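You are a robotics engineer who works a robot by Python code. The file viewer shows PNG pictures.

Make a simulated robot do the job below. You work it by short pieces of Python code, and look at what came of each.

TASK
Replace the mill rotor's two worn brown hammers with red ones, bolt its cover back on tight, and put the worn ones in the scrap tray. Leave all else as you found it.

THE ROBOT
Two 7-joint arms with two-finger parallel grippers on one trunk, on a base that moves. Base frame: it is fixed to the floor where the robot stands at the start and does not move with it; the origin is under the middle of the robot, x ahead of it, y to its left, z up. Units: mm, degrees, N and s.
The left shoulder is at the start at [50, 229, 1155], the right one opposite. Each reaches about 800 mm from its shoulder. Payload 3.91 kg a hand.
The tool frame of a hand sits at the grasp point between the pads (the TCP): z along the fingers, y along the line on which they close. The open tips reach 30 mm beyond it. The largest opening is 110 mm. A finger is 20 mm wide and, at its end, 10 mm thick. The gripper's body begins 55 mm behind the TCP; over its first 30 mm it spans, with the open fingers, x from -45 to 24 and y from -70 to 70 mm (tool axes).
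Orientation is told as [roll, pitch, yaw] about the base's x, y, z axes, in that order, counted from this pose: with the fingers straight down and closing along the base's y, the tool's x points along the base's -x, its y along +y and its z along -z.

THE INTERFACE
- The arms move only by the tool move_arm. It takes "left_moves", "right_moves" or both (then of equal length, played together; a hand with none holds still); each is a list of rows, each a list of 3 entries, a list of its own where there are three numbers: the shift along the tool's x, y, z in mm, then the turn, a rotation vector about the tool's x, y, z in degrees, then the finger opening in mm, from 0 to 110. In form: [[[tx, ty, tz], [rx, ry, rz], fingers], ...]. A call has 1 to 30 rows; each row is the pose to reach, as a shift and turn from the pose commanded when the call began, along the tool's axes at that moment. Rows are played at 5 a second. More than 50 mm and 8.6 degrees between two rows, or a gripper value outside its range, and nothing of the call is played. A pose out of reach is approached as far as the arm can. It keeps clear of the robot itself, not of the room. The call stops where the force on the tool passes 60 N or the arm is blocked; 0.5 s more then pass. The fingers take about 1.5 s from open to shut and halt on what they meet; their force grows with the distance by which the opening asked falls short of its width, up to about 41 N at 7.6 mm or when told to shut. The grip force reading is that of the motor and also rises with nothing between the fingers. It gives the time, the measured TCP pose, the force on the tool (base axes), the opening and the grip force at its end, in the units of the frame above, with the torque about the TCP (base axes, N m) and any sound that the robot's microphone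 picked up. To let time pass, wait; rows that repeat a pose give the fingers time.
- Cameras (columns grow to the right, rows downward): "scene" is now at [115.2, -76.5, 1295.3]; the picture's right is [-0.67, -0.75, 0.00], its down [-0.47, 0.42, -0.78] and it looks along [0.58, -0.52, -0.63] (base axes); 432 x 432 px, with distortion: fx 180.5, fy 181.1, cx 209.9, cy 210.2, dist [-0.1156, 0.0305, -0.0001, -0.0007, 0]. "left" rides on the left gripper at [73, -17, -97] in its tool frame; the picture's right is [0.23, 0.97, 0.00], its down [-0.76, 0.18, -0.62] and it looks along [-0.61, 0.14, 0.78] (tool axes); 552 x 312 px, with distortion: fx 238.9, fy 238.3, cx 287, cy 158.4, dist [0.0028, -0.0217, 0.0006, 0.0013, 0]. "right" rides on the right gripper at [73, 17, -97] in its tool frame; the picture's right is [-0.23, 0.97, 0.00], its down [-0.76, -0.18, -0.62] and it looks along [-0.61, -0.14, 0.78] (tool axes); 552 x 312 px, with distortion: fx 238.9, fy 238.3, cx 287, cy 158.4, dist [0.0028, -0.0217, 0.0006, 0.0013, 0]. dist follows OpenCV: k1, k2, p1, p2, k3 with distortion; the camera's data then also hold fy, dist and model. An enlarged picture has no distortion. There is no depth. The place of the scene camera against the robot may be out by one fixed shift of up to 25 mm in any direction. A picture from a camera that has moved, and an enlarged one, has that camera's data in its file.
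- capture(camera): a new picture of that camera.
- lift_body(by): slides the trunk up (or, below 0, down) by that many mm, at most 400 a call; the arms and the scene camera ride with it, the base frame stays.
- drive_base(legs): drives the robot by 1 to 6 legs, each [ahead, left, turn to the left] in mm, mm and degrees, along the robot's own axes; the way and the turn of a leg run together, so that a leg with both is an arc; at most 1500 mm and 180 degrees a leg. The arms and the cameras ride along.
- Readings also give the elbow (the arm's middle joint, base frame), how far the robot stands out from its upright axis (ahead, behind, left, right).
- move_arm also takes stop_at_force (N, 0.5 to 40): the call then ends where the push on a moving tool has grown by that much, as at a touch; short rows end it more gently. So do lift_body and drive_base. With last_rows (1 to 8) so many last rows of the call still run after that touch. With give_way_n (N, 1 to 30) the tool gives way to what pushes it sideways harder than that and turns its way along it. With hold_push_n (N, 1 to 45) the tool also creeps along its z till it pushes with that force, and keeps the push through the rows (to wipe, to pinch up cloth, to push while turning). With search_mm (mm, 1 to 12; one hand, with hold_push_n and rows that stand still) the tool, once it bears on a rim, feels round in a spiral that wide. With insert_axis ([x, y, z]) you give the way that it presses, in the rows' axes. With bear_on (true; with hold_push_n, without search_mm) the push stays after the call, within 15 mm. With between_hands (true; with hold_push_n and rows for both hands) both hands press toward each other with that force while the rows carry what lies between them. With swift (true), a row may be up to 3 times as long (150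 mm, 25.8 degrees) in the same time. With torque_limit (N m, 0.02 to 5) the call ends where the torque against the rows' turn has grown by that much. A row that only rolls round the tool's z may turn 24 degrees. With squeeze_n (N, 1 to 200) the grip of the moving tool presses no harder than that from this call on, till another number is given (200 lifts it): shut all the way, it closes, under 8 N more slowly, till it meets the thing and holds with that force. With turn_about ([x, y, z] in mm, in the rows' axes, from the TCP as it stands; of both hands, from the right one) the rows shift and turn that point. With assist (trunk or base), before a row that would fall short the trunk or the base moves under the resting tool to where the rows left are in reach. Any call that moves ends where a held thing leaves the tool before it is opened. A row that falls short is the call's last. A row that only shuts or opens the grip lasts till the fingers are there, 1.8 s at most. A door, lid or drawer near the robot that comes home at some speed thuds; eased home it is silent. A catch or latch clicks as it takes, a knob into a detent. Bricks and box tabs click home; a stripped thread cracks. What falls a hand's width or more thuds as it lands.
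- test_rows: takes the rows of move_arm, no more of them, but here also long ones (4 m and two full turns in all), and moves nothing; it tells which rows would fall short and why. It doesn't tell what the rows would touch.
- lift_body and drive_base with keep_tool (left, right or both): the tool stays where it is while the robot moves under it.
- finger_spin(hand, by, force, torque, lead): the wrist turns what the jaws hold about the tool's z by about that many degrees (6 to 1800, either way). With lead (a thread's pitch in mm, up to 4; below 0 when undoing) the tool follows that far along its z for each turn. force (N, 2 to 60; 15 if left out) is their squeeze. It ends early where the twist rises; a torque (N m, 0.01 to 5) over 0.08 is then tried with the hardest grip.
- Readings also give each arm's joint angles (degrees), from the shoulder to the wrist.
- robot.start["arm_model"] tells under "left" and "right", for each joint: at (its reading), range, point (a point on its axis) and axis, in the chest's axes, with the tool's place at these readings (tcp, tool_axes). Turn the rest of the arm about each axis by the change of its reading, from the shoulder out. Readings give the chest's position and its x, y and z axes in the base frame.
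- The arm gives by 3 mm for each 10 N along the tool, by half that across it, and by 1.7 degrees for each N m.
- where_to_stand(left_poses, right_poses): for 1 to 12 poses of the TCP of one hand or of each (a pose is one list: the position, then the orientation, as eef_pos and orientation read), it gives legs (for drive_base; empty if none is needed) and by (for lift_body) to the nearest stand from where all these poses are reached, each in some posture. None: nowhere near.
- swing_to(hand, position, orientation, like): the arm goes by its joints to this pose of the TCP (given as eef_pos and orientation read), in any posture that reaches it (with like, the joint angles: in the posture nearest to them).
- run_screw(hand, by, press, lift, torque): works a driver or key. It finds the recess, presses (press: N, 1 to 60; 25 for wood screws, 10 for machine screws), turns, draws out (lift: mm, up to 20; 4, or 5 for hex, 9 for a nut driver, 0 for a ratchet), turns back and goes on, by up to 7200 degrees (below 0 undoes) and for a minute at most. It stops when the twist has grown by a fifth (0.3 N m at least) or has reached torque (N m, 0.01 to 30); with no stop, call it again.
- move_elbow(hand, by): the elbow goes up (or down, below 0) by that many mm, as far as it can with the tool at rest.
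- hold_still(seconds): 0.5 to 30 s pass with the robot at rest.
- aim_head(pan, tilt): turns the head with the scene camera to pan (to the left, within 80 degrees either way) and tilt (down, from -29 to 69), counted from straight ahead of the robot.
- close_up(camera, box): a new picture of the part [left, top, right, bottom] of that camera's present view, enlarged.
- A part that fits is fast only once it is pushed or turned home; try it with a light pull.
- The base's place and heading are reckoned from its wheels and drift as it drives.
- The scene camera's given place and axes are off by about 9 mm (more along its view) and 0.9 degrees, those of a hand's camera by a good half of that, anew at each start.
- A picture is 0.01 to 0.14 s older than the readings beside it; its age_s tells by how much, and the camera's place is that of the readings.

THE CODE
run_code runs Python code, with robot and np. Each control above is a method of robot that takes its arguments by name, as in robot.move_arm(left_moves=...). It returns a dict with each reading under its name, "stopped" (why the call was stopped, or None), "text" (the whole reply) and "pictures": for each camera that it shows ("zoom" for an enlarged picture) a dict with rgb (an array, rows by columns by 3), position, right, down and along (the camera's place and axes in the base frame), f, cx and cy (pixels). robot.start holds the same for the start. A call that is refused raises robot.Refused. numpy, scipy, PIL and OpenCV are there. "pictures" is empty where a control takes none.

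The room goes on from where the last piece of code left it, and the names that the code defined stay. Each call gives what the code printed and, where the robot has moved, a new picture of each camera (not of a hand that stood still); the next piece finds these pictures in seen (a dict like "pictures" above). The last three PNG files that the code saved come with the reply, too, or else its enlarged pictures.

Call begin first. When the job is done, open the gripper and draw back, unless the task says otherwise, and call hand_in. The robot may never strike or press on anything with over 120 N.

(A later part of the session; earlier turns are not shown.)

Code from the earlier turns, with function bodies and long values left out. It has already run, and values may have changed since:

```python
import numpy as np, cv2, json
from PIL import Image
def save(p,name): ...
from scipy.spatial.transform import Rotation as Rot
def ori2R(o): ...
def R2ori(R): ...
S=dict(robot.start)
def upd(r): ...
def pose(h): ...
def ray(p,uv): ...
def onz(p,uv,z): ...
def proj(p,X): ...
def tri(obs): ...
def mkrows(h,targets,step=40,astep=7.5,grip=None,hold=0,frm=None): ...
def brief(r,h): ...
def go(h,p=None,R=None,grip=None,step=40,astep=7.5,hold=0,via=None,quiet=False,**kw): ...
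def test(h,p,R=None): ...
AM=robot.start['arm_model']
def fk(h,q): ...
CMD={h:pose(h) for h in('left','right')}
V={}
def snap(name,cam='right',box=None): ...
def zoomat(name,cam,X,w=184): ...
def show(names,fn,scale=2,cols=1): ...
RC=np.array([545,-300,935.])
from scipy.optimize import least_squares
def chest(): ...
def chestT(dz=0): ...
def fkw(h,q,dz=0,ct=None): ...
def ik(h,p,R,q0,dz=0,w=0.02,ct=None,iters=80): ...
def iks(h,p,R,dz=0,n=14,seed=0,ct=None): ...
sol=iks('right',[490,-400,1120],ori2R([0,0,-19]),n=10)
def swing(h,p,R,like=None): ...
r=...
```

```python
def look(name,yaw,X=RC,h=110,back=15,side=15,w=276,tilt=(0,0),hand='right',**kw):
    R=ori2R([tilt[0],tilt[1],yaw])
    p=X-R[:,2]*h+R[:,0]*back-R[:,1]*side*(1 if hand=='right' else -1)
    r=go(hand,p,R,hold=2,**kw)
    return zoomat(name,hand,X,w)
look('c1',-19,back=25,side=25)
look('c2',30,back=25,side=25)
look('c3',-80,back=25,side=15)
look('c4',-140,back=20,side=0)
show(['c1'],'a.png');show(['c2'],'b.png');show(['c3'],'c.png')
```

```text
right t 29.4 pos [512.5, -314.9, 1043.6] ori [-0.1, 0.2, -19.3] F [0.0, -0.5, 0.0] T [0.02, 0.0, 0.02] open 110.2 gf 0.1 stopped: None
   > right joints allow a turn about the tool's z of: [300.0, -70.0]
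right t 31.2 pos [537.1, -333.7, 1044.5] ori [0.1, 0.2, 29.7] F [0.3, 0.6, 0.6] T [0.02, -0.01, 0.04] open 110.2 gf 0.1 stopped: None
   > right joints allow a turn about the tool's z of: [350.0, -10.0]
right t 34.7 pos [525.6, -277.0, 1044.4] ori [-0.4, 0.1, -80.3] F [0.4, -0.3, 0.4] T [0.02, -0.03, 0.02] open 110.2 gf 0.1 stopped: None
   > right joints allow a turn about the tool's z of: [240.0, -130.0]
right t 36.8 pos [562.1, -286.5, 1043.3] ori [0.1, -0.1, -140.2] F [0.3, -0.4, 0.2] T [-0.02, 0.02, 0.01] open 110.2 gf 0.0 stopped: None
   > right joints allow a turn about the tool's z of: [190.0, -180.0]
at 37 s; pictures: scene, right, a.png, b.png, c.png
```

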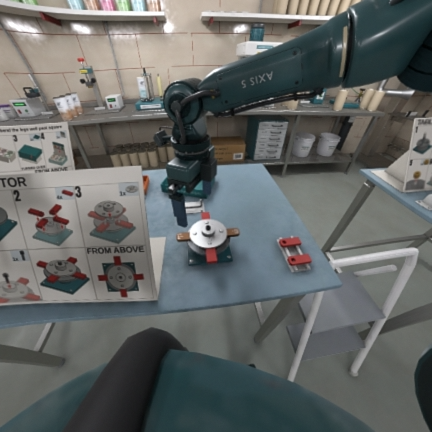

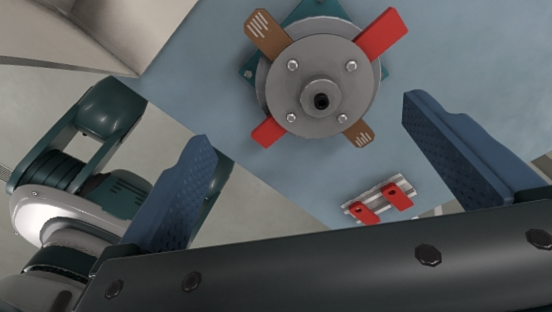

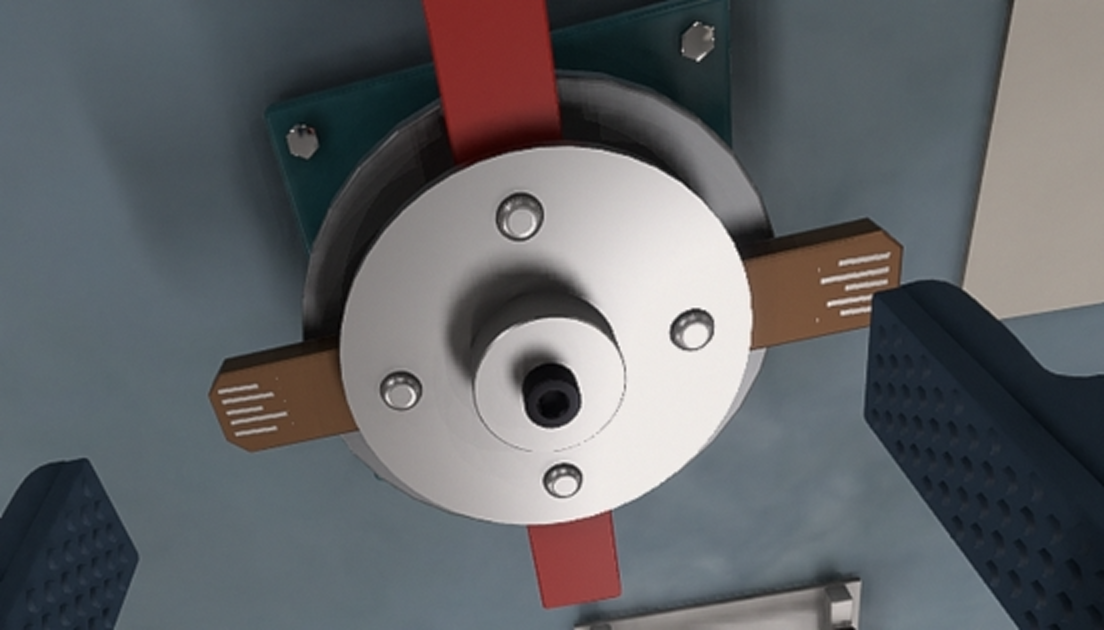

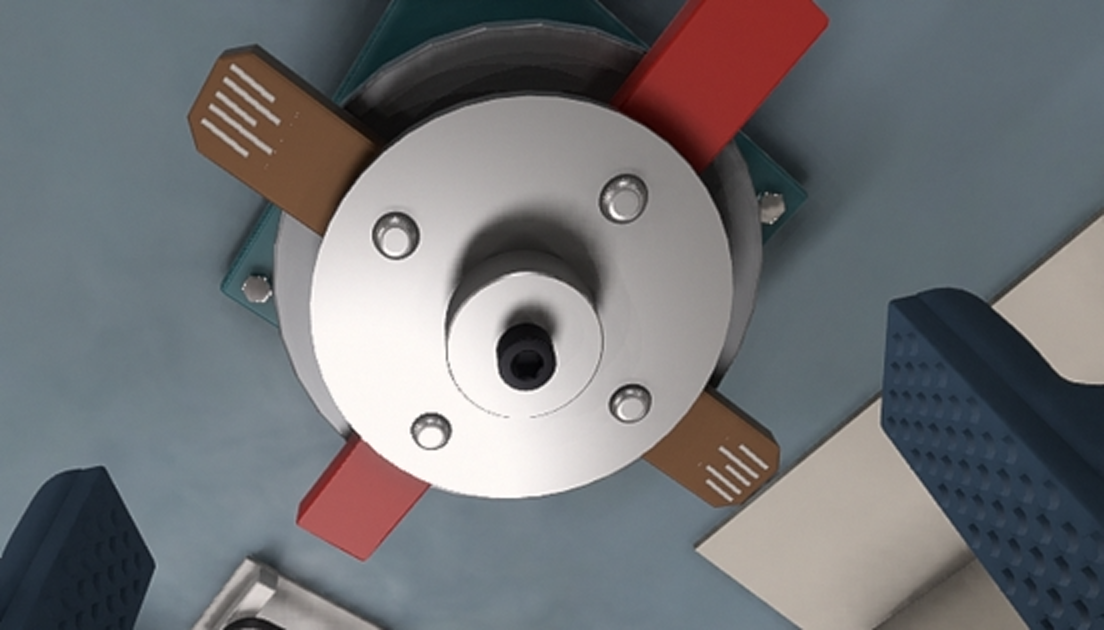

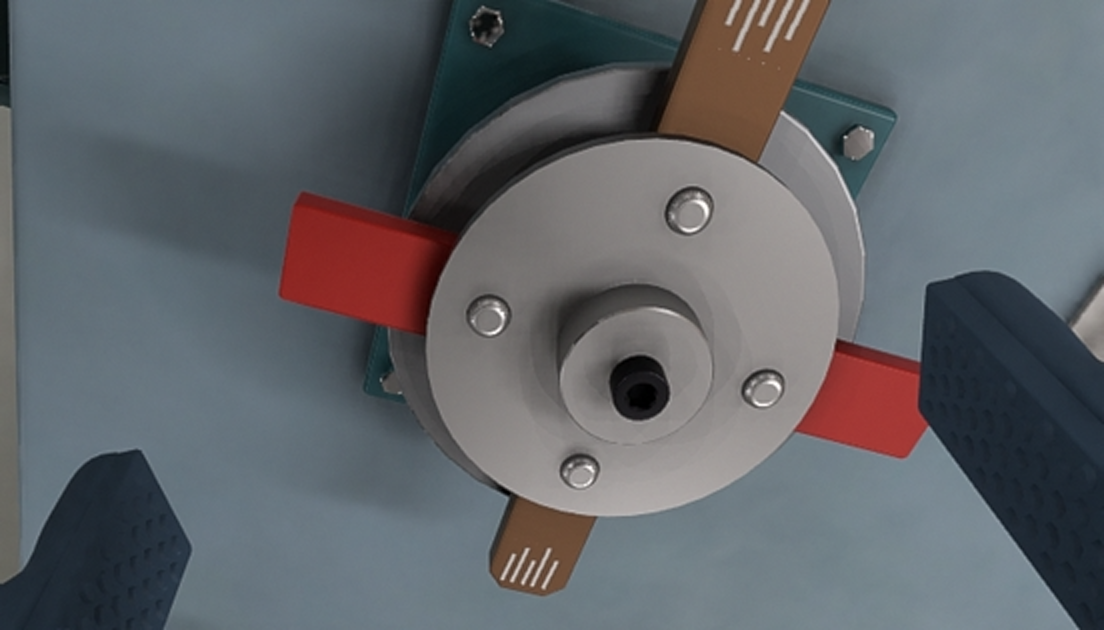

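```python
look('c5',-80,h=120,back=20,side=15,tilt=(0,25))
look('c6',-19,h=120,back=10,side=15,tilt=(28,-10))
show(['c4'],'a.png');show(['c5'],'b.png');show(['c6'],'c.png')
```

```text
right t 39.1 pos [535.4, -334.7, 1052.3] ori [0.3, 25.1, -80.1] F [0.3, -0.3, -0.5] T [-0.01, 0.01, 0.0] open 110.2 gf 0.1 stopped: None
   > right joints allow a turn about the tool's z of: [260.0, -110.0]
right t 41.8 pos [497.6, -358.6, 1029.7] ori [27.8, -9.9, -19.1] F [-1.1, -0.3, 0.7] T [-0.01, -0.01, 0.02] open 110.2 gf 0.1 stopped: None
   > right joints allow a turn about the tool's z of: [310.0, -50.0]
at 42 s; pictures: scene, right, a.png, b.png, c.png
```

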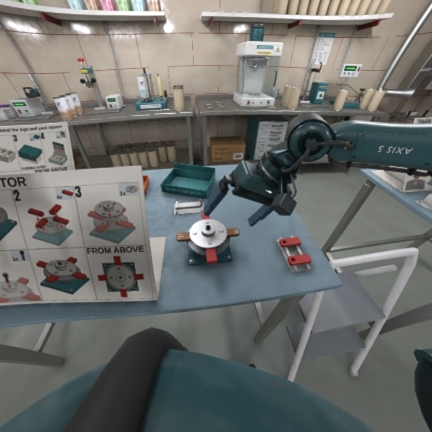

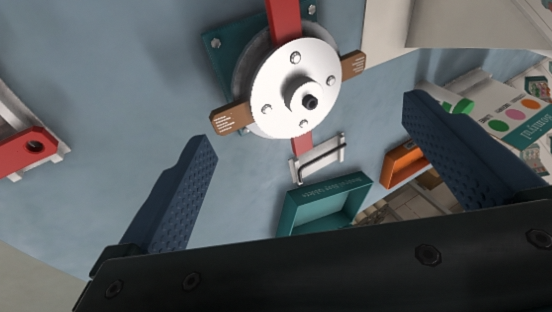

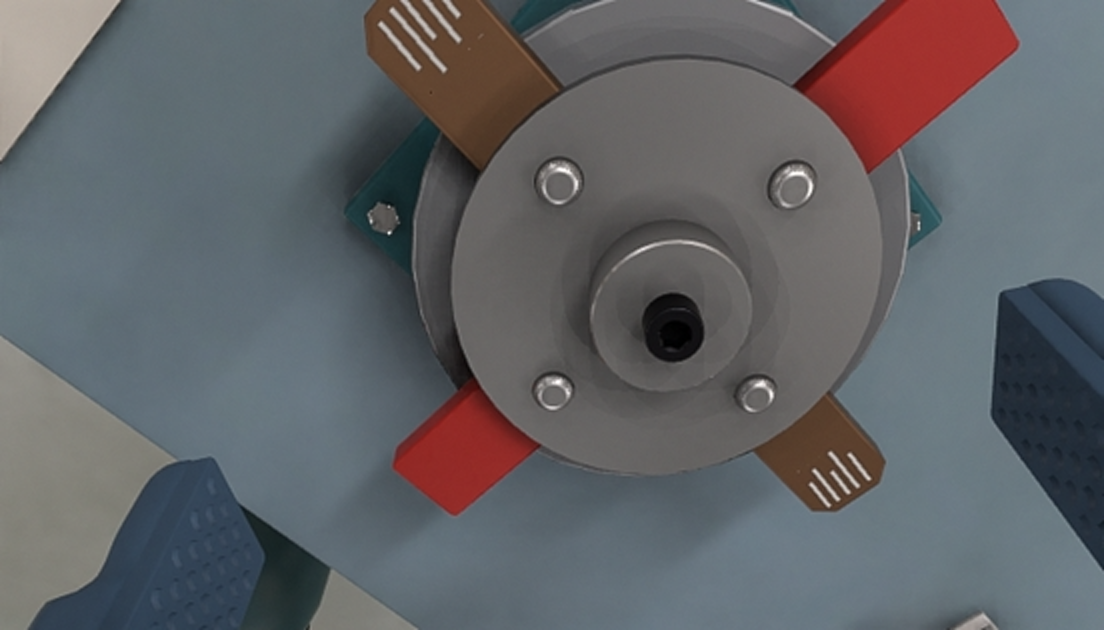

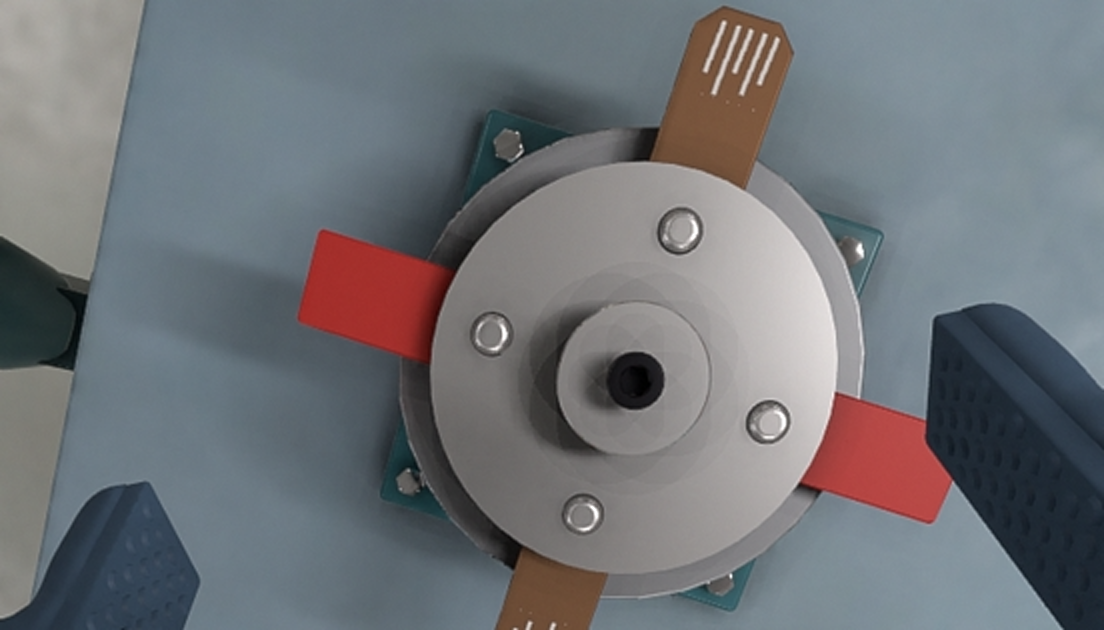

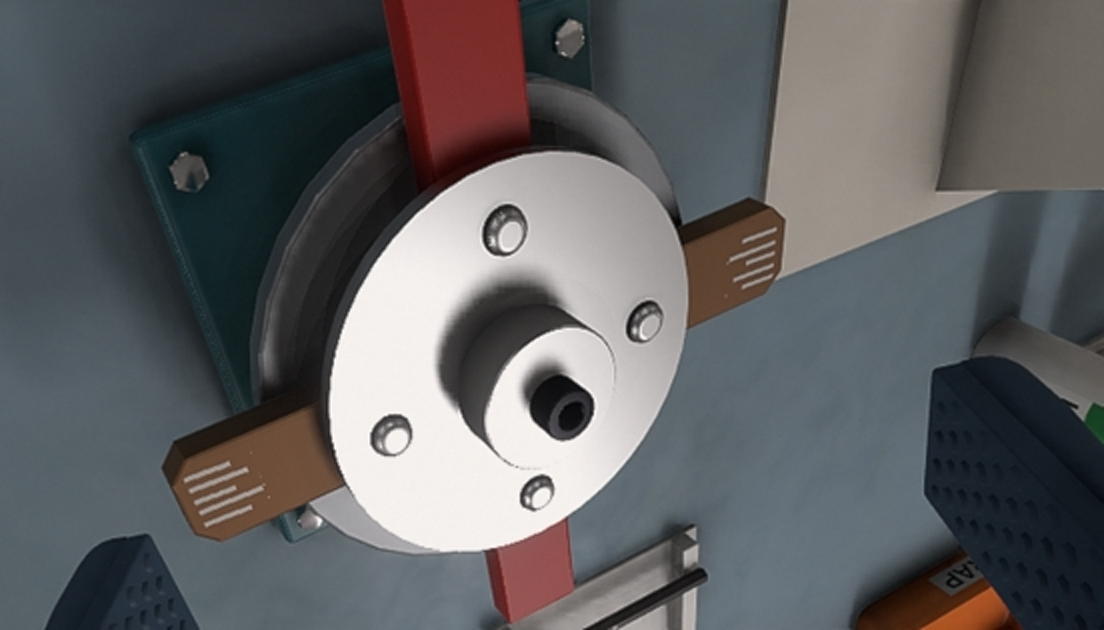

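```python
OB={'c1':dict(N=(520,222),L=(693,334),F=(564,485),R=(401,395),B=(553,402),NR=(302,142),NL=(697,42)),
'r1':dict(N=(529,209),L=(707,338),F=(554,515),R=(382,409),B=(561,405),NR=(266,135),NL=(707,22)),
'c2':dict(N=(625,204),L=(631,408),F=(431,436),R=(395,241),B=(527,364),FR=(256,290),NL=(771,208)),
'c3':dict(L=(690,215),N=(489,320),F=(765,392),R=(580,475),B=(642,395),NL=(486,27),FL=(858,143)),
'c4':dict(L=(559,185),F=(794,188),N=(553,394),R=(757,397),B=(675,336),NL=(382,218)),
'c5':dict(L=(680,231),N=(491,334),F=(769,423),R=(583,514),B=(635,380),NL=(508,145),FL=(850,251),NR=(408,482)),
'c6':dict(N=(509,236),L=(650,326),F=(541,497),R=(395,440),B=(570,413),NR=(189,172),NL=(570,38))}
CAL={'right':np.zeros(6),'left':np.zeros(6),'scene':np.zeros(6)}
def cor(p,d=None):
    if isinstance(p,str): p=V[p]
    d=CAL[p['cam']] if d is None else d
    C=np.stack([p['right'],p['down'],p['along']],1); U_,_,Vt=np.linalg.svd(C); C=U_@Vt
    C2=C@Rot.from_rotvec(np.radians(d[3:])).as_matrix()
    q=dict(p); q['position']=np.array(p['position'])+C@d[:3]; q['right'],q['down'],q['along']=C2.T
    return q
def px(U,s=2): return (np.array(U,float)+.5)/s-.5
def bundle(OB,cam,fixed={},s=2,prior=(4,.5)):
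    names=sorted({k for o in OB.values() for k in o if k not in fixed and sum(k in oo for oo in OB.values())>1})
    X0=[tri([(V[v],px(o[k],s)) for v,o in OB.items() if k in o])[0] for k in names]
    def res(x):
        X=dict(zip(names,x[6:].reshape(-1,3))); X.update(fixed); out=[]
        for v,o in OB.items():
            c=cor(v,x[:6])
            for k,U in o.items():
                if k in X: out+=list(proj(c,X[k])-px(U,s))
        return np.r_[out,x[:3]/prior[0],x[3:6]/prior[1]]
    sol=least_squares(res,np.r_[np.zeros(6),np.ravel(X0)])
    print('rms',np.sqrt(np.mean(sol.fun[:-6]**2)),'max',np.abs(sol.fun[:-6]).max(),'cal',sol.x[:6],'sd',np.sqrt(np.diag(np.linalg.inv(sol.jac.T@sol.jac)))[:9])
    return sol.x[:6],dict(zip(names,sol.x[6:].reshape(-1,3))),sol
d,X,sol=bundle(OB,'right')
for k,v in X.items(): print(k,v)
print(sol.fun[:-6].round(1))
CAL['right']=d; RX=X
print(np.mean([X[k] for k in 'NLFR'],0),np.linalg.norm(X['N']-X['F']),np.linalg.norm(X['L']-X['R']))
print(np.degrees(np.arctan2(*(X['F']-X['N'])[[1,0]])),np.degrees(np.arctan2(*(X['L']-X['R'])[[1,0]])))
```

```text
rms 1.5937333418275752 max 3.935511131230669 cal [-5.79 -5.03  5.05 -0.28 -1.18  1.44] sd [0.84 0.95 1.28 0.23 0.22 0.19 0.22 0.2  0.55]
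B [ 554.21 -314.42  942.23]
F [ 588.18 -327.49  923.81]
FL [ 618.7  -284.11  876.44]
L [ 567.17 -280.95  923.92]
N [ 520.6  -301.79  923.86]
NL [ 524.47 -248.83  872.92]
NR [ 487.66 -344.51  871.52]
R [ 541.35 -348.4   923.67]
[ 3.   0.9  2.8  0.7  2.3 -0.1  2.4  0.4  2.8  0.7  1.1 -0.6  2.4  0.4 -0.6 -0.2 -0.4 -0.  -0.8 -0.7 -0.2 -0.2 -0.9  1.2 -1.5 -1.1 -0.6 -0.2 -3.  -1.2 -2.2
 -1.3 -2.3 -0.7 -2.9 -1.1 -2.4 -0.6 -2.8 -1.6 -0.3 -0.1 -1.3 -0.2 -0.5 -0.1 -1.2 -0.6 -1.9 -0.5 -1.6 -0.9 -0.1  0.  -0.8 -0.1 -0.9 -0.5 -0.5 -0.6 -1.1 -1.
 -2.  -1.7  0.   0.1  0.3  2.9 -0.2  3.2  0.3  3.1 -0.7  3.5 -1.   3.9  0.2  1.6  0.1 -0.   1.   1.6  2.8 -2.   2.  -1.8  3.  -1.3  2.9 -1.2  2.7 -1.5  1.2
  0.2  2.2  0. ]
[ 554.32 -314.66  923.81] 72.30480216632044 72.22912589872378
-20.81741718244235 69.06042871749963
at 42 s; pictures: none, as the robot has not moved
```

```python
for v in OB:
    p=V[v];hp,hR=p['hand']
    C=np.stack([p['right'],p['down'],p['along']],1)
    print(v,hR.T@(p['position']-hp),(hR.T@C).T.ravel().round(3),p['f'],p['cx'],p['cy'],p['age_s'])
for i in range(3):
    r=upd(robot.hold_still(seconds=0.7)); print(r['right_eef_pos'],r['right_orientation'],r['chest position'],r['robot x, y, heading'],r['right_joint angles'])
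    p=zoomat('t%d'%i,'right',RC,276); print(p['position'],p['cx'],p['cy'])
g=lambda n:cv2.cvtColor(V[n]['rgb'],cv2.COLOR_RGB2GRAY).astype(np.float32)
for i in range(3): print(cv2.phaseCorrelate(g('c6')[:280,50:400],g('t%d'%i)[:280,50:400]))
```

```text
c1 [ 73.51  15.42 -97.07] [-0.23  0.97 -0.   -0.76 -0.18 -0.63 -0.61 -0.14  0.78] 473.1 205.4 276.9 0.127
r1 [ 73.99  15.84 -96.82] [-0.23  0.97 -0.   -0.76 -0.18 -0.62 -0.61 -0.14  0.78] 565.7 128.8 355.7 0.121
c2 [ 72.95  17.99 -96.61] [-0.23  0.97 -0.   -0.76 -0.18 -0.62 -0.61 -0.14  0.78] 473.1 213.6 280.9 0.111
c3 [ 72.15  18.03 -95.3 ] [-0.23  0.97 -0.   -0.76 -0.18 -0.63 -0.61 -0.14  0.78] 473.7 232.0 272.7 0.112
c4 [ 71.13  17.54 -97.89] [-0.23  0.97  0.   -0.76 -0.18 -0.62 -0.61 -0.14  0.78] 473.7 268.5 276.6 0.113
c5 [ 74.2   18.   -96.12] [-0.23  0.97  0.   -0.76 -0.18 -0.62 -0.61 -0.14  0.78] 473.1 236.0 288.7 0.114
c6 [ 74.19  17.85 -96.69] [-0.23  0.97 -0.   -0.76 -0.18 -0.62 -0.61 -0.14  0.78] 472.0 235.9 314.7 0.115
[497.6, -358.7, 1029.6] [27.8, -9.9, -19.2] [146.0, -114.4, 1158.4] [152.5, -111.5, -18.8] [104.9, 54.4, -100.1, 121.1, -78.1, 58.2, -117.5]
[ 403.8 -357.  1109.4] 235.9 314.7
[497.6, -358.6, 1029.6] [27.8, -9.9, -19.2] [146.0, -114.4, 1158.4] [152.5, -111.5, -18.8] [104.9, 54.4, -100.1, 121.1, -78.1, 58.2, -117.5]
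[ 403.8 -357.  1109.5] 235.9 314.7
[497.6, -358.6, 1029.6] [27.8, -9.9, -19.2] [146.0, -114.4, 1158.4] [152.5, -111.5, -18.8] [104.9, 54.4, -100.1, 121.1, -78.1, 58.2, -117.5]
[ 403.8 -356.9 1109.5] 235.9 312.8
((1.0938023112945814, -0.828880934073851), 0.9390408271624718)
((1.0446022175942744, -0.8349466232805298), 0.9389738419909536)
((1.0465188624703785, -2.9625238166909753), 0.8637507989082808)
at 44 s; pictures: scene, 065_zoom.png, 068_zoom.png, 071_zoom.png
```

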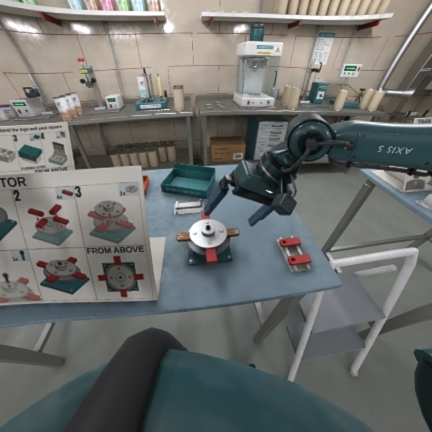

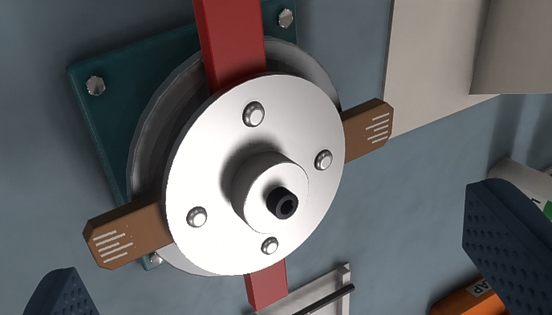

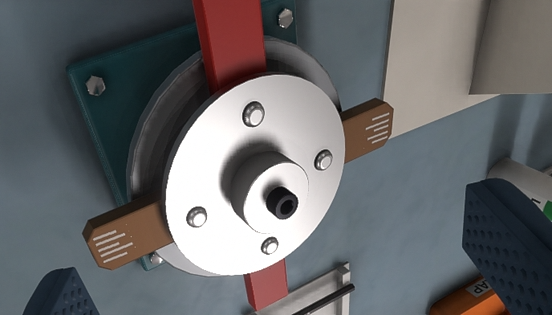

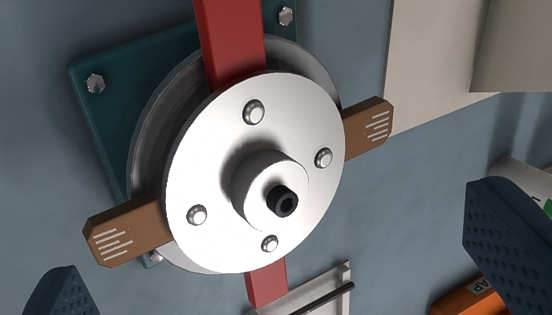

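```python
NOM={'right':(np.array([73,17,-97.]),None),'left':(np.array([73,-17,-97.]),None)}
Cs=[V[v]['hand'][1].T@np.stack([V[v]['right'],V[v]['down'],V[v]['along']],1) for v in OB]
Cn=Rot.from_matrix(Cs).mean().as_matrix(); print(Cn)
print([ (Rot.from_matrix(Cn.T@c).as_rotvec(degrees=True)).round(2) for c in Cs])
NOM['right']=(NOM['right'][0],Cn)
def fromhand(p,a=1,b=1):
    q=dict(p);hp,hR=p['hand'];t,C=NOM[p['cam']]
    q['position']=(hp+hR@t)*a+(1-a)*p['position']
    if b: q['right'],q['down'],q['along']=(hR@C).T
    return q
for a,b in((1,1),(1,0),(.5,0),(0,1),(0,0)):
    for v in OB: V[v+'h']=fromhand(V[v],a,b)
    print(a,b,end=' ');d2,X2,sol=bundle({v+'h':o for v,o in OB.items()},'right'); print(X2['B'],X2['NL'],X2['FL'],X2['NR'])
```

```text
[[-0.23 -0.76 -0.61]
 [ 0.97 -0.18 -0.14]
 [-0.   -0.62  0.78]]
[array([-0.08,  0.02, -0.03]), array([ 0.1 ,  0.09, -0.01]), array([0.04, 0.11, 0.04]), array([-0.12, -0.04,  0.08]), array([ 0.03, -0.04, -0.07]), array([ 0.09, -0.06, -0.08]), array([-0.05, -0.08,  0.07])]
1 1 rms 1.3574315576084133 max 4.112015528043031 cal [-3.38 -3.94  5.77  0.33 -1.54  0.91] sd [0.85 0.96 1.28 0.23 0.22 0.19 0.22 0.2  0.56]
[ 555.23 -313.8   939.51] [ 524.59 -247.32  867.88] [ 620.18 -283.26  868.76] [ 487.76 -344.18  869.62]
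1 0 rms 1.6350180514406503 max 4.857949739583887 cal [-2.66 -5.24  9.04  0.21 -1.67  1.18] sd [0.84 0.94 1.27 0.23 0.22 0.19 0.22 0.2  0.55]
[ 555.02 -313.7   939.83] [ 525.19 -248.3   870.02] [ 618.   -283.89  873.02] [ 488.54 -343.23  871.54]
0.5 0 rms 1.364538190495157 max 3.462966705336356 cal [-4.22 -5.16  7.49 -0.02 -1.41  1.32] sd [0.84 0.95 1.27 0.23 0.22 0.19 0.22 0.2  0.55]
[ 554.6  -314.07  941.08] [ 524.89 -248.7   871.66] [ 618.25 -284.07  874.83] [ 488.22 -343.81  871.73]
0 1 rms 1.4296353649127063 max 3.258352505218795 cal [-6.41 -3.64  1.57 -0.14 -1.09  1.17] sd [0.86 0.97 1.3  0.23 0.22 0.19 0.23 0.2  0.57]
[ 554.43 -314.53  941.91] [ 523.86 -247.77  870.71] [ 620.91 -283.5   872.22] [ 486.79 -345.46  869.54]
0 0 rms 1.5937333418275752 max 3.935511131230669 cal [-5.79 -5.03  5.05 -0.28 -1.18  1.44] sd [0.84 0.95 1.28 0.23 0.22 0.19 0.22 0.2  0.55]
[ 554.21 -314.42  942.23] [ 524.47 -248.83  872.92] [ 618.7  -284.11  876.44] [ 487.66 -344.51  871.52]
at 44 s; pictures: none, as the robot has not moved
```

```python
def cor(p,d=None,e=None):
    if isinstance(p,str): p=V[p]
    d=CAL[p['cam']] if d is None else d
    C=np.stack([p['right'],p['down'],p['along']],1); U_,_,Vt=np.linalg.svd(C); C=U_@Vt; o=np.array(p['position'],float)
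    if p['cam']!='scene' and NOM[p['cam']][1] is not None:
        hp,hR=p['hand'];t,Cn_=NOM[p['cam']]
        o=(o+hp+hR@t)/2; C=Rot.from_matrix([C,hR@Cn_]).mean().as_matrix()
    if e is not None: d=d+e
    C2=C@Rot.from_rotvec(np.radians(d[3:])).as_matrix()
    q=dict(p); q['position']=o+C@d[:3]; q['right'],q['down'],q['along']=C2.T
    return q
def bundle2(OB,cam,s=2,free=True,extra=None,sp=0.4,fixed={}):
    names=sorted({k for o in OB.values() for k in o if k not in fixed and sum(k in oo for oo in OB.values())>1})
    X0=[tri([(cor(v),px(o[k],s)) for v,o in OB.items() if k in o])[0] for k in names]
    nv=len(OB)
    def res(x):
        d=x[:6] if free else CAL[cam]
        E=x[6:6+6*nv].reshape(-1,6); X=dict(zip(names,x[6+6*nv:].reshape(-1,3))); X.update(fixed); out=[]
        for e,(v,o) in zip(E,OB.items()):
            c=cor(v,d,e); ks=[k for k in o if k in X]
            out+=list(((proj(c,[X[k] for k in ks]).reshape(-1,2)-px([o[k] for k in ks],s))/sp).ravel())
        res.n=len(out)
        return np.r_[out,x[:3]/3.5,x[3:6]/.5,(E/[.55,.55,.55,.08,.08,.08]).ravel(),extra(X) if extra else []]
    sol=least_squares(res,np.r_[CAL[cam],np.zeros(6*nv),np.ravel(X0)])
    sd=np.sqrt(np.diag(np.linalg.inv(sol.jac.T@sol.jac)))
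    print('px rms',np.sqrt(np.mean(sol.fun[:res.n]**2))*sp,'cal',sol.x[:6],'sd',sd[:6],'pt sd',sd[-3:],'chi2',2*sol.cost)
    return sol.x[:6],dict(zip(names,sol.x[6+6*nv:].reshape(-1,3))),sol
ex=lambda X:np.r_[[(X[k][2]-X['N'][2])/.1 for k in'LFR'],[(X[k][2]-X['NL'][2])/.3 for k in('NR','FL')]]
d,X,sol=bundle2(OB,'right',extra=ex)
for k,v in X.items(): print(k,v)
print(sol.x[6:48].reshape(-1,6))
CAL['right']=d;RX=X
print(np.mean([X[k] for k in 'NLFR'],0),np.linalg.norm(X['N']-X['F']),np.linalg.norm(X['L']-X['R']))
r=go('right',[560,-360,1080],ori2R([0,0,-19]))
KC=np.array([718,-320,885.])
look('k1',-19,X=KC,h=120,back=40,side=20,w=200,tilt=(0,-5))
look('k2',-80,X=KC,h=120,back=10,side=15,w=200,tilt=(-10,12))
look('k3',-19,X=KC,h=125,back=10,side=20,w=200,tilt=(30,-15))
show(['k1'],'a.png');show(['k2'],'b.png');show(['k3'],'c.png')
```

```text
px rms 0.28865559157162113 cal [-7.86 -2.01  5.22  0.43 -0.37  0.24] sd [0.72 0.92 2.24 0.13 0.17 0.21] pt sd [0.38 0.49 1.22] chi2 80.14177075372119
B [ 554.67 -314.2   941.09]
F [ 589.29 -326.49  922.07]
FL [ 620.98 -282.44  869.34]
L [ 566.98 -280.    922.1 ]
N [ 520.58 -302.18  922.09]
NL [ 523.13 -248.03  869.37]
NR [ 488.39 -345.71  869.51]
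R [ 542.66 -348.72  922.07]
[[ 0.36  0.44 -0.03 -0.02  0.01  0.02]
 [-0.57  0.67  0.32 -0.02 -0.05  0.01]
 [-0.37 -0.44  0.07  0.01 -0.04 -0.05]
 [-0.28 -0.04 -0.47  0.04 -0.01  0.08]
 [-0.23 -0.31  0.42 -0.02  0.01 -0.01]
 [ 0.06  0.82 -0.12 -0.05  0.01 -0.04]
 [ 0.84 -1.18 -0.06  0.06  0.05  0.  ]]
[ 554.88 -314.35  922.08] 72.87616375068949 72.89116301117693
right t 45.2 pos [559.7, -360.0, 1079.8] ori [0.2, 0.3, -19.2] F [-0.3, -0.1, -0.6] T [0.03, 0.02, -0.01] open 110.2 gf 0.0 stopped: None
   > right joints allow a turn about the tool's z of: [310.0, -50.0]
right t 46.9 pos [665.7, -322.6, 999.7] ori [-0.4, -4.9, -19.2] F [0.1, 0.9, -1.0] T [0.03, -0.01, -0.02] open 110.2 gf 0.1 stopped: None
   > right joints allow a turn about the tool's z of: [310.0, -40.0]
right t 48.7 pos [702.9, -330.0, 1002.4] ori [-4.5, 7.6, -58.8] F [-0.4, -0.2, 0.7] T [-0.01, 0.0, -0.01] open 110.2 gf 0.1 stopped: None
   > right hand out of reach, approached as far as the arm can: row 7 (row 7: the arm is stretched; short by 10.0 mm and 8.0 degrees)
   > right joints allow a turn about the tool's z of: [290.0, -60.0]
right t 51.0 pos [661.4, -384.7, 978.9] ori [30.0, -15.0, -18.8] F [-0.6, 0.4, -0.4] T [-0.01, 0.0, -0.02] open 110.2 gf 0.1 stopped: None
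   > right joints allow a turn about the tool's z of: [340.0, -30.0]
at 51 s; pictures: scene, right, a.png, b.png, c.png
```

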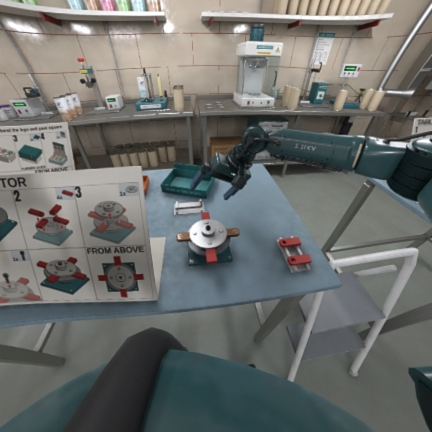

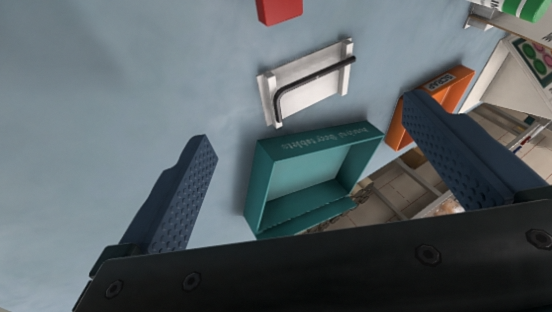

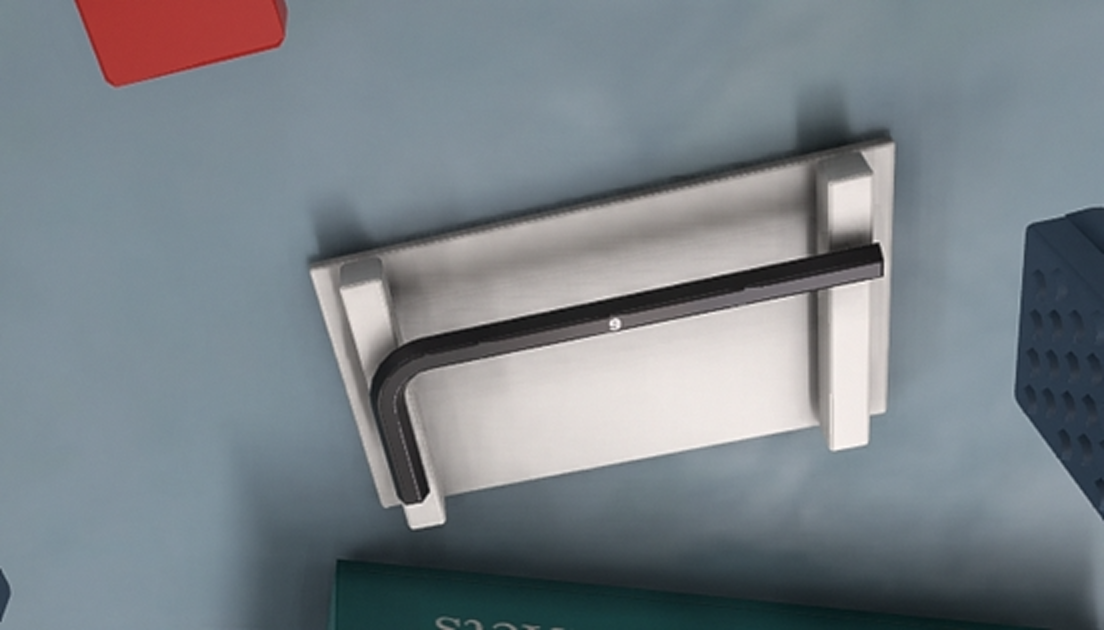

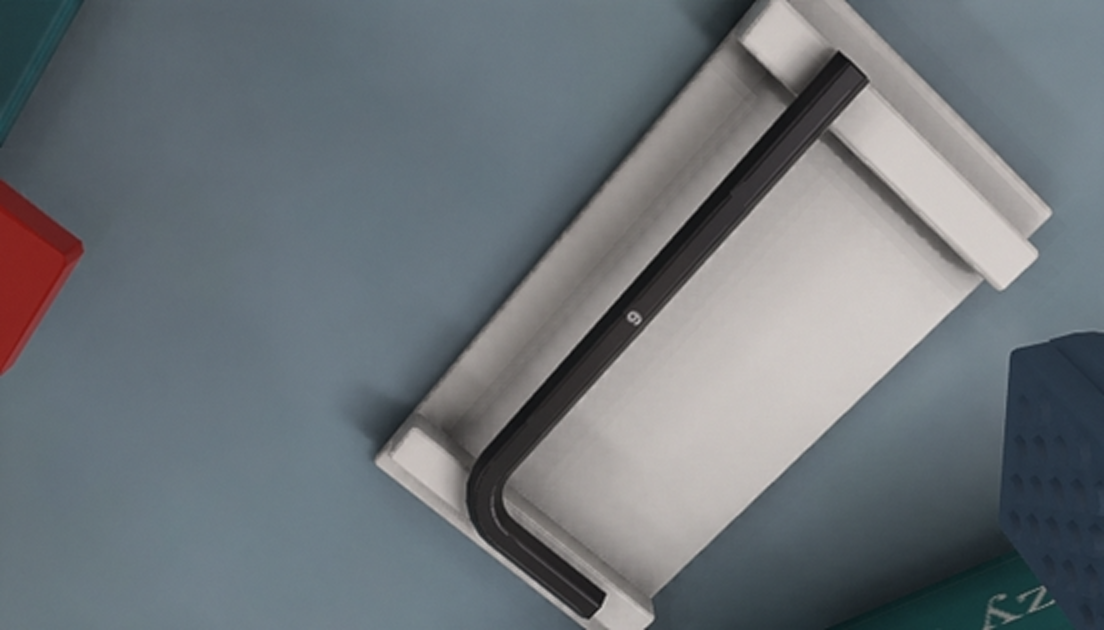

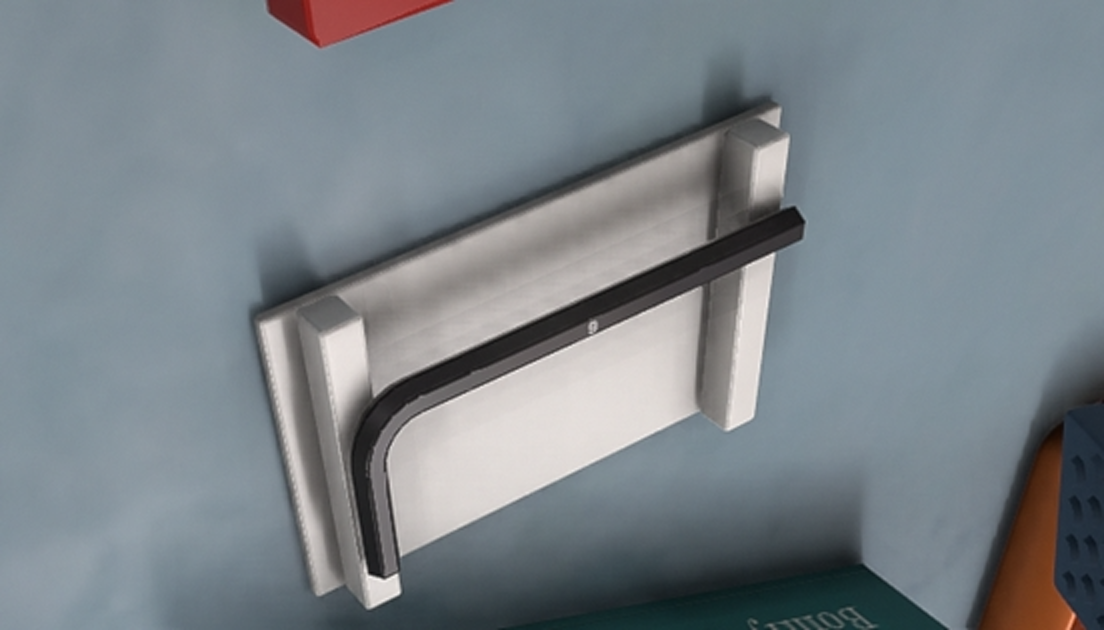

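```python
OK_={'k1':dict(six=(615,324),LE=(882,268),SE=(413,502),rl1=(831,182),rl2=(871,175),rl3=(830,449),rl4=(868,444),rr1=(341,287),rr2=(382,280),p1=(310,268),p2=(893,142),p3=(886,412),ham=(114,85)),
'k2':dict(six=(634,318),LE=(858,70),SE=(598,608),rl1=(741,39),rl3=(1003,290),rl4=(1038,255),rr1=(393,456),rr2=(413,428),p1=(376,461),p3=(1051,213)),
'k3':dict(six=(593,327),LE=(804,230),SE=(389,573),rl1=(757,148),rl2=(789,135),rl3=(727,431),rl4=(755,421),rr1=(323,332),rr2=(362,318),p1=(258,320),p2=(780,105),ham=(321,46))}
d,KX,sol=bundle2(OK_,'right',free=False)
for k,v in KX.items(): print(k,v)
a=KX['LE']-KX['six'];a[2]=0;a/=np.linalg.norm(a);b=np.array([a[1],-a[0],0]);print(a,np.degrees(np.arctan2(a[1],a[0])))
for k,v in KX.items(): print(k,np.array([(v-KX['six'])@a,(v-KX['six'])@b,v[2]]))
r=go('right',[600,-430,1030],ori2R([0,0,-19]))
HC=np.array([425,-518,880.])
look('h1',-19,X=HC,h=120,back=20,side=20,w=260,tilt=(0,5))
look('h2',-100,X=HC,h=120,back=20,side=15,w=260,tilt=(0,0))
look('h3',-170,X=HC,h=125,back=20,side=15,w=260,tilt=(0,0))
show(['h1'],'a.png');show(['h2'],'b.png');show(['h3'],'c.png')
```

```text
px rms 0.39194573033882246 cal [0. 0. 0. 0. 0. 0.] sd [3.5 3.5 3.5 0.5 0.5 0.5] pt sd [0.64 0.38 1.01] chi2 72.51606326800872
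LE [ 738.29 -274.67  878.18]
SE [ 738.92 -372.31  876.68]
ham [ 631.33 -352.5   915.96]
p1 [ 690.28 -364.88  862.02]
p2 [ 725.61 -264.22  862.91]
p3 [ 781.65 -283.92  863.34]
rl1 [ 721.36 -276.61  871.95]
rl2 [ 723.5  -270.26  872.49]
rl3 [ 777.93 -296.39  871.31]
rl4 [ 779.88 -289.72  872.29]
rr1 [ 692.51 -358.9   871.69]
rr2 [ 694.69 -352.22  872.34]
six [ 722.49 -319.38  878.48]
[0.33 0.94 0.  ] 70.53861553186336
LE [ 47.41   0.   878.18]
SE [-44.43  33.13 876.68]
ham [-61.6  -74.91 915.96]
p1 [-53.64 -15.21 862.02]
p2 [ 53.05 -15.44 862.91]
p3 [ 53.14  43.97 863.34]
rl1 [ 39.95 -15.32 871.95]
rl2 [ 46.65 -15.41 872.49]
rl3 [ 40.15  44.62 871.31]
rl4 [ 47.08  44.23 872.29]
rr1 [-47.26 -15.1  871.69]
rr2 [-40.23 -15.27 872.34]
six [  0.     0.   878.48]
right t 53.1 pos [601.3, -429.2, 1031.1] ori [-0.1, 0.2, -19.0] F [0.3, -0.5, 0.0] T [-0.01, 0.01, 0.01] open 110.2 gf 0.0 stopped: None
   > right joints allow a turn about the tool's z of: [320.0, -40.0]
right t 55.6 pos [410.1, -535.7, 1002.9] ori [-0.2, 5.0, -19.1] F [0.7, 0.1, -1.3] T [0.01, -0.05, 0.0] open 110.2 gf 0.1 stopped: None
   > right joints allow a turn about the tool's z of: [310.0, -30.0]
right t 58.3 pos [413.8, -495.9, 1002.2] ori [-0.1, 0.1, -100.0] F [0.4, -0.4, 0.0] T [0.02, 0.02, 0.0] open 110.2 gf 0.0 stopped: None
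   > right joints allow a turn about the tool's z of: [220.0, -120.0]
right t 60.8 pos [443.6, -499.1, 1006.8] ori [0.3, -0.2, -169.9] F [-0.8, -0.1, -0.2] T [-0.03, -0.02, 0.0] open 110.2 gf 0.0 stopped: None
   > right joints allow a turn about the tool's z of: [150.0, -190.0]
at 61 s; pictures: scene, right, a.png, b.png, c.png
```

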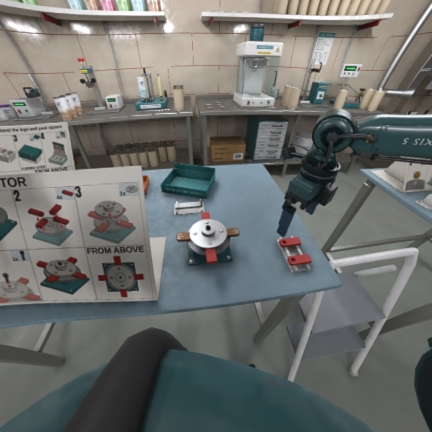

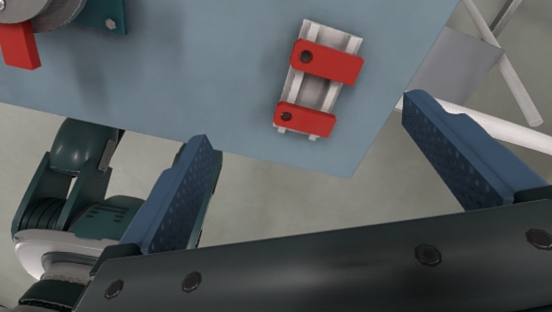

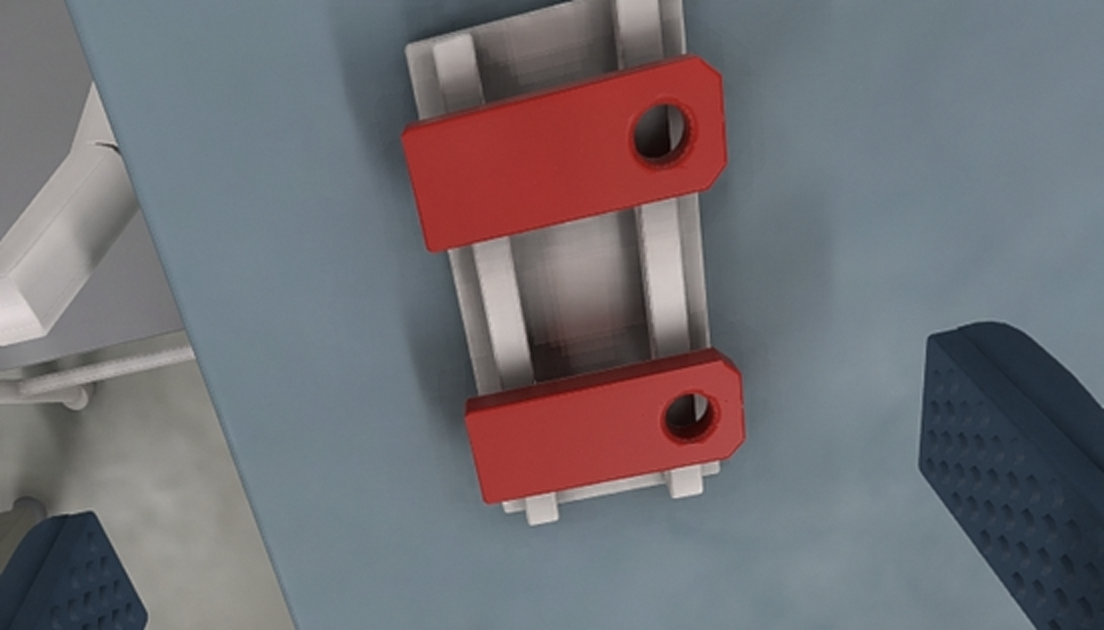

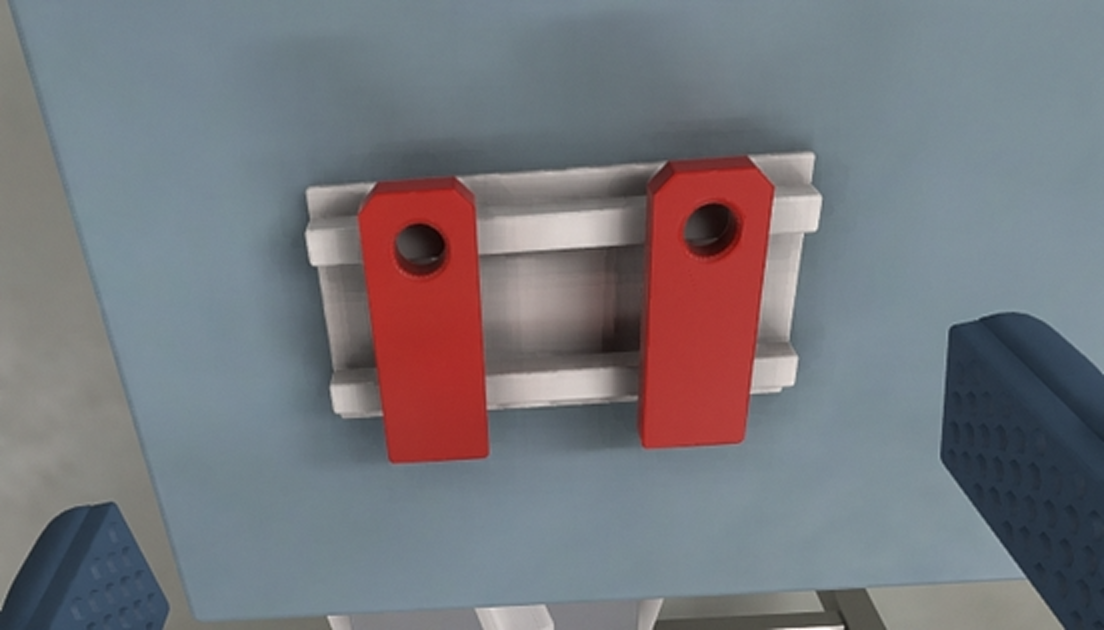

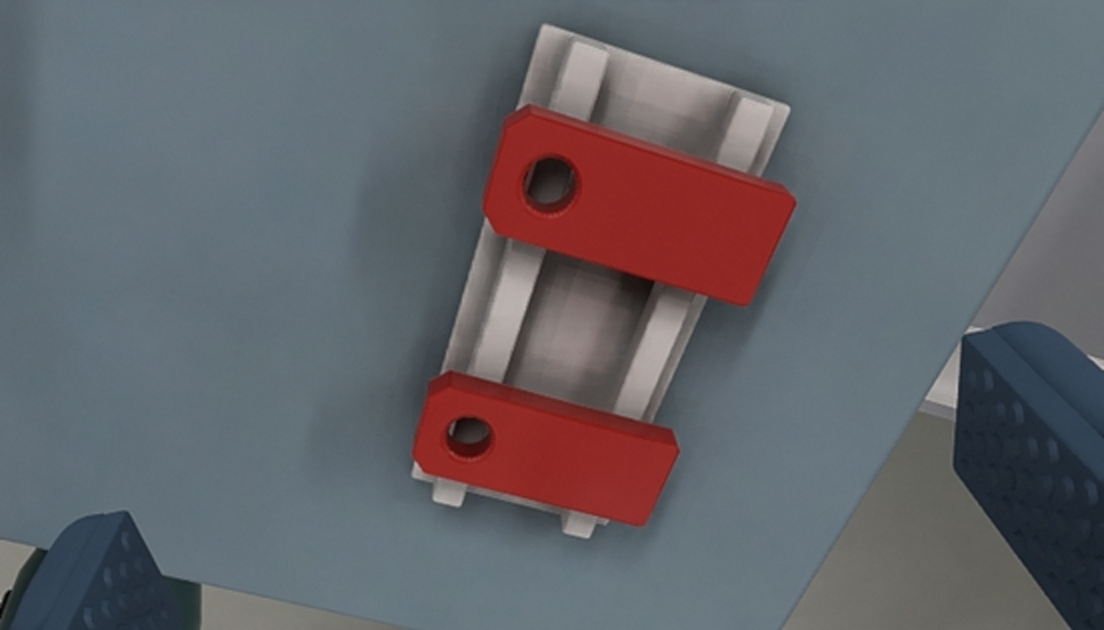

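```python
OH={'h1':dict(Ah=(663,135),An=(402,137),Af=(430,251),Bh=(690,418),Bn=(467,412),Bf=(486,504),q1=(406,46),r1=(529,525),r2=(702,493)),
'h2':dict(Ah=(421,250),An=(389,462),Af=(489,457),Bh=(712,231),Bn=(643,448),Bf=(744,442),r1=(795,385),r2=(821,196)),
'h3':dict(Ah=(470,439),An=(645,526),Af=(679,450),Bh=(550,186),Bn=(748,305),Bf=(796,202))}
d,HX,sol=bundle2(OH,'right',free=False)
for k,v in HX.items(): print(k,v)
for n in 'AB':
    e=(HX[n+'n']+HX[n+'f'])/2; dd=e-HX[n+'h']; print(n,np.linalg.norm(dd),np.degrees(np.arctan2(dd[1],dd[0])),np.linalg.norm(HX[n+'n']-HX[n+'f']))
r=go('right',[400,-480,1060],ori2R([0,0,-235]),hold=1); snap('g1')
r=go('right',[400,-440,1060],ori2R([0,-30,-235]),hold=1); snap('g2')
show(['g1'],'a.png');show(['g2'],'b.png')
```

```text
px rms 0.41358941001552446 cal [0. 0. 0. 0. 0. 0.] sd [3.5 3.5 3.5 0.5 0.5 0.5] pt sd [0.5  0.48 1.33] chi2 53.694371098239394
Af [ 392.12 -539.51  879.77]
Ah [ 398.01 -488.15  879.16]
An [ 370.09 -532.02  879.65]
Bf [ 449.7  -560.01  879.89]
Bh [ 455.71 -508.66  879.15]
Bn [ 427.35 -552.38  878.79]
r1 [ 465.68 -556.62  868.73]
r2 [ 479.96 -514.63  869.67]
A 50.52987759086634 -109.54355853503282 23.26953576222574
B 50.55082657944299 -109.87407563617259 23.643340337213633
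right t 63.0 pos [400.3, -480.6, 1061.6] ori [-0.1, 0.1, 124.9] F [0.2, -0.3, -0.5] T [0.02, 0.01, 0.02] open 110.2 gf 0.0 stopped: None
   > right joints allow a turn about the tool's z of: [80.0, -260.0]
right t 64.3 pos [402.3, -439.4, 1061.1] ori [-0.3, -30.0, 125.4] F [0.3, 0.0, -0.1] T [-0.01, 0.02, 0.01] open 110.2 gf 0.1 stopped: None
   > right joints allow a turn about the tool's z of: [100.0, -260.0]
at 64 s; pictures: scene, right, a.png, b.png
```

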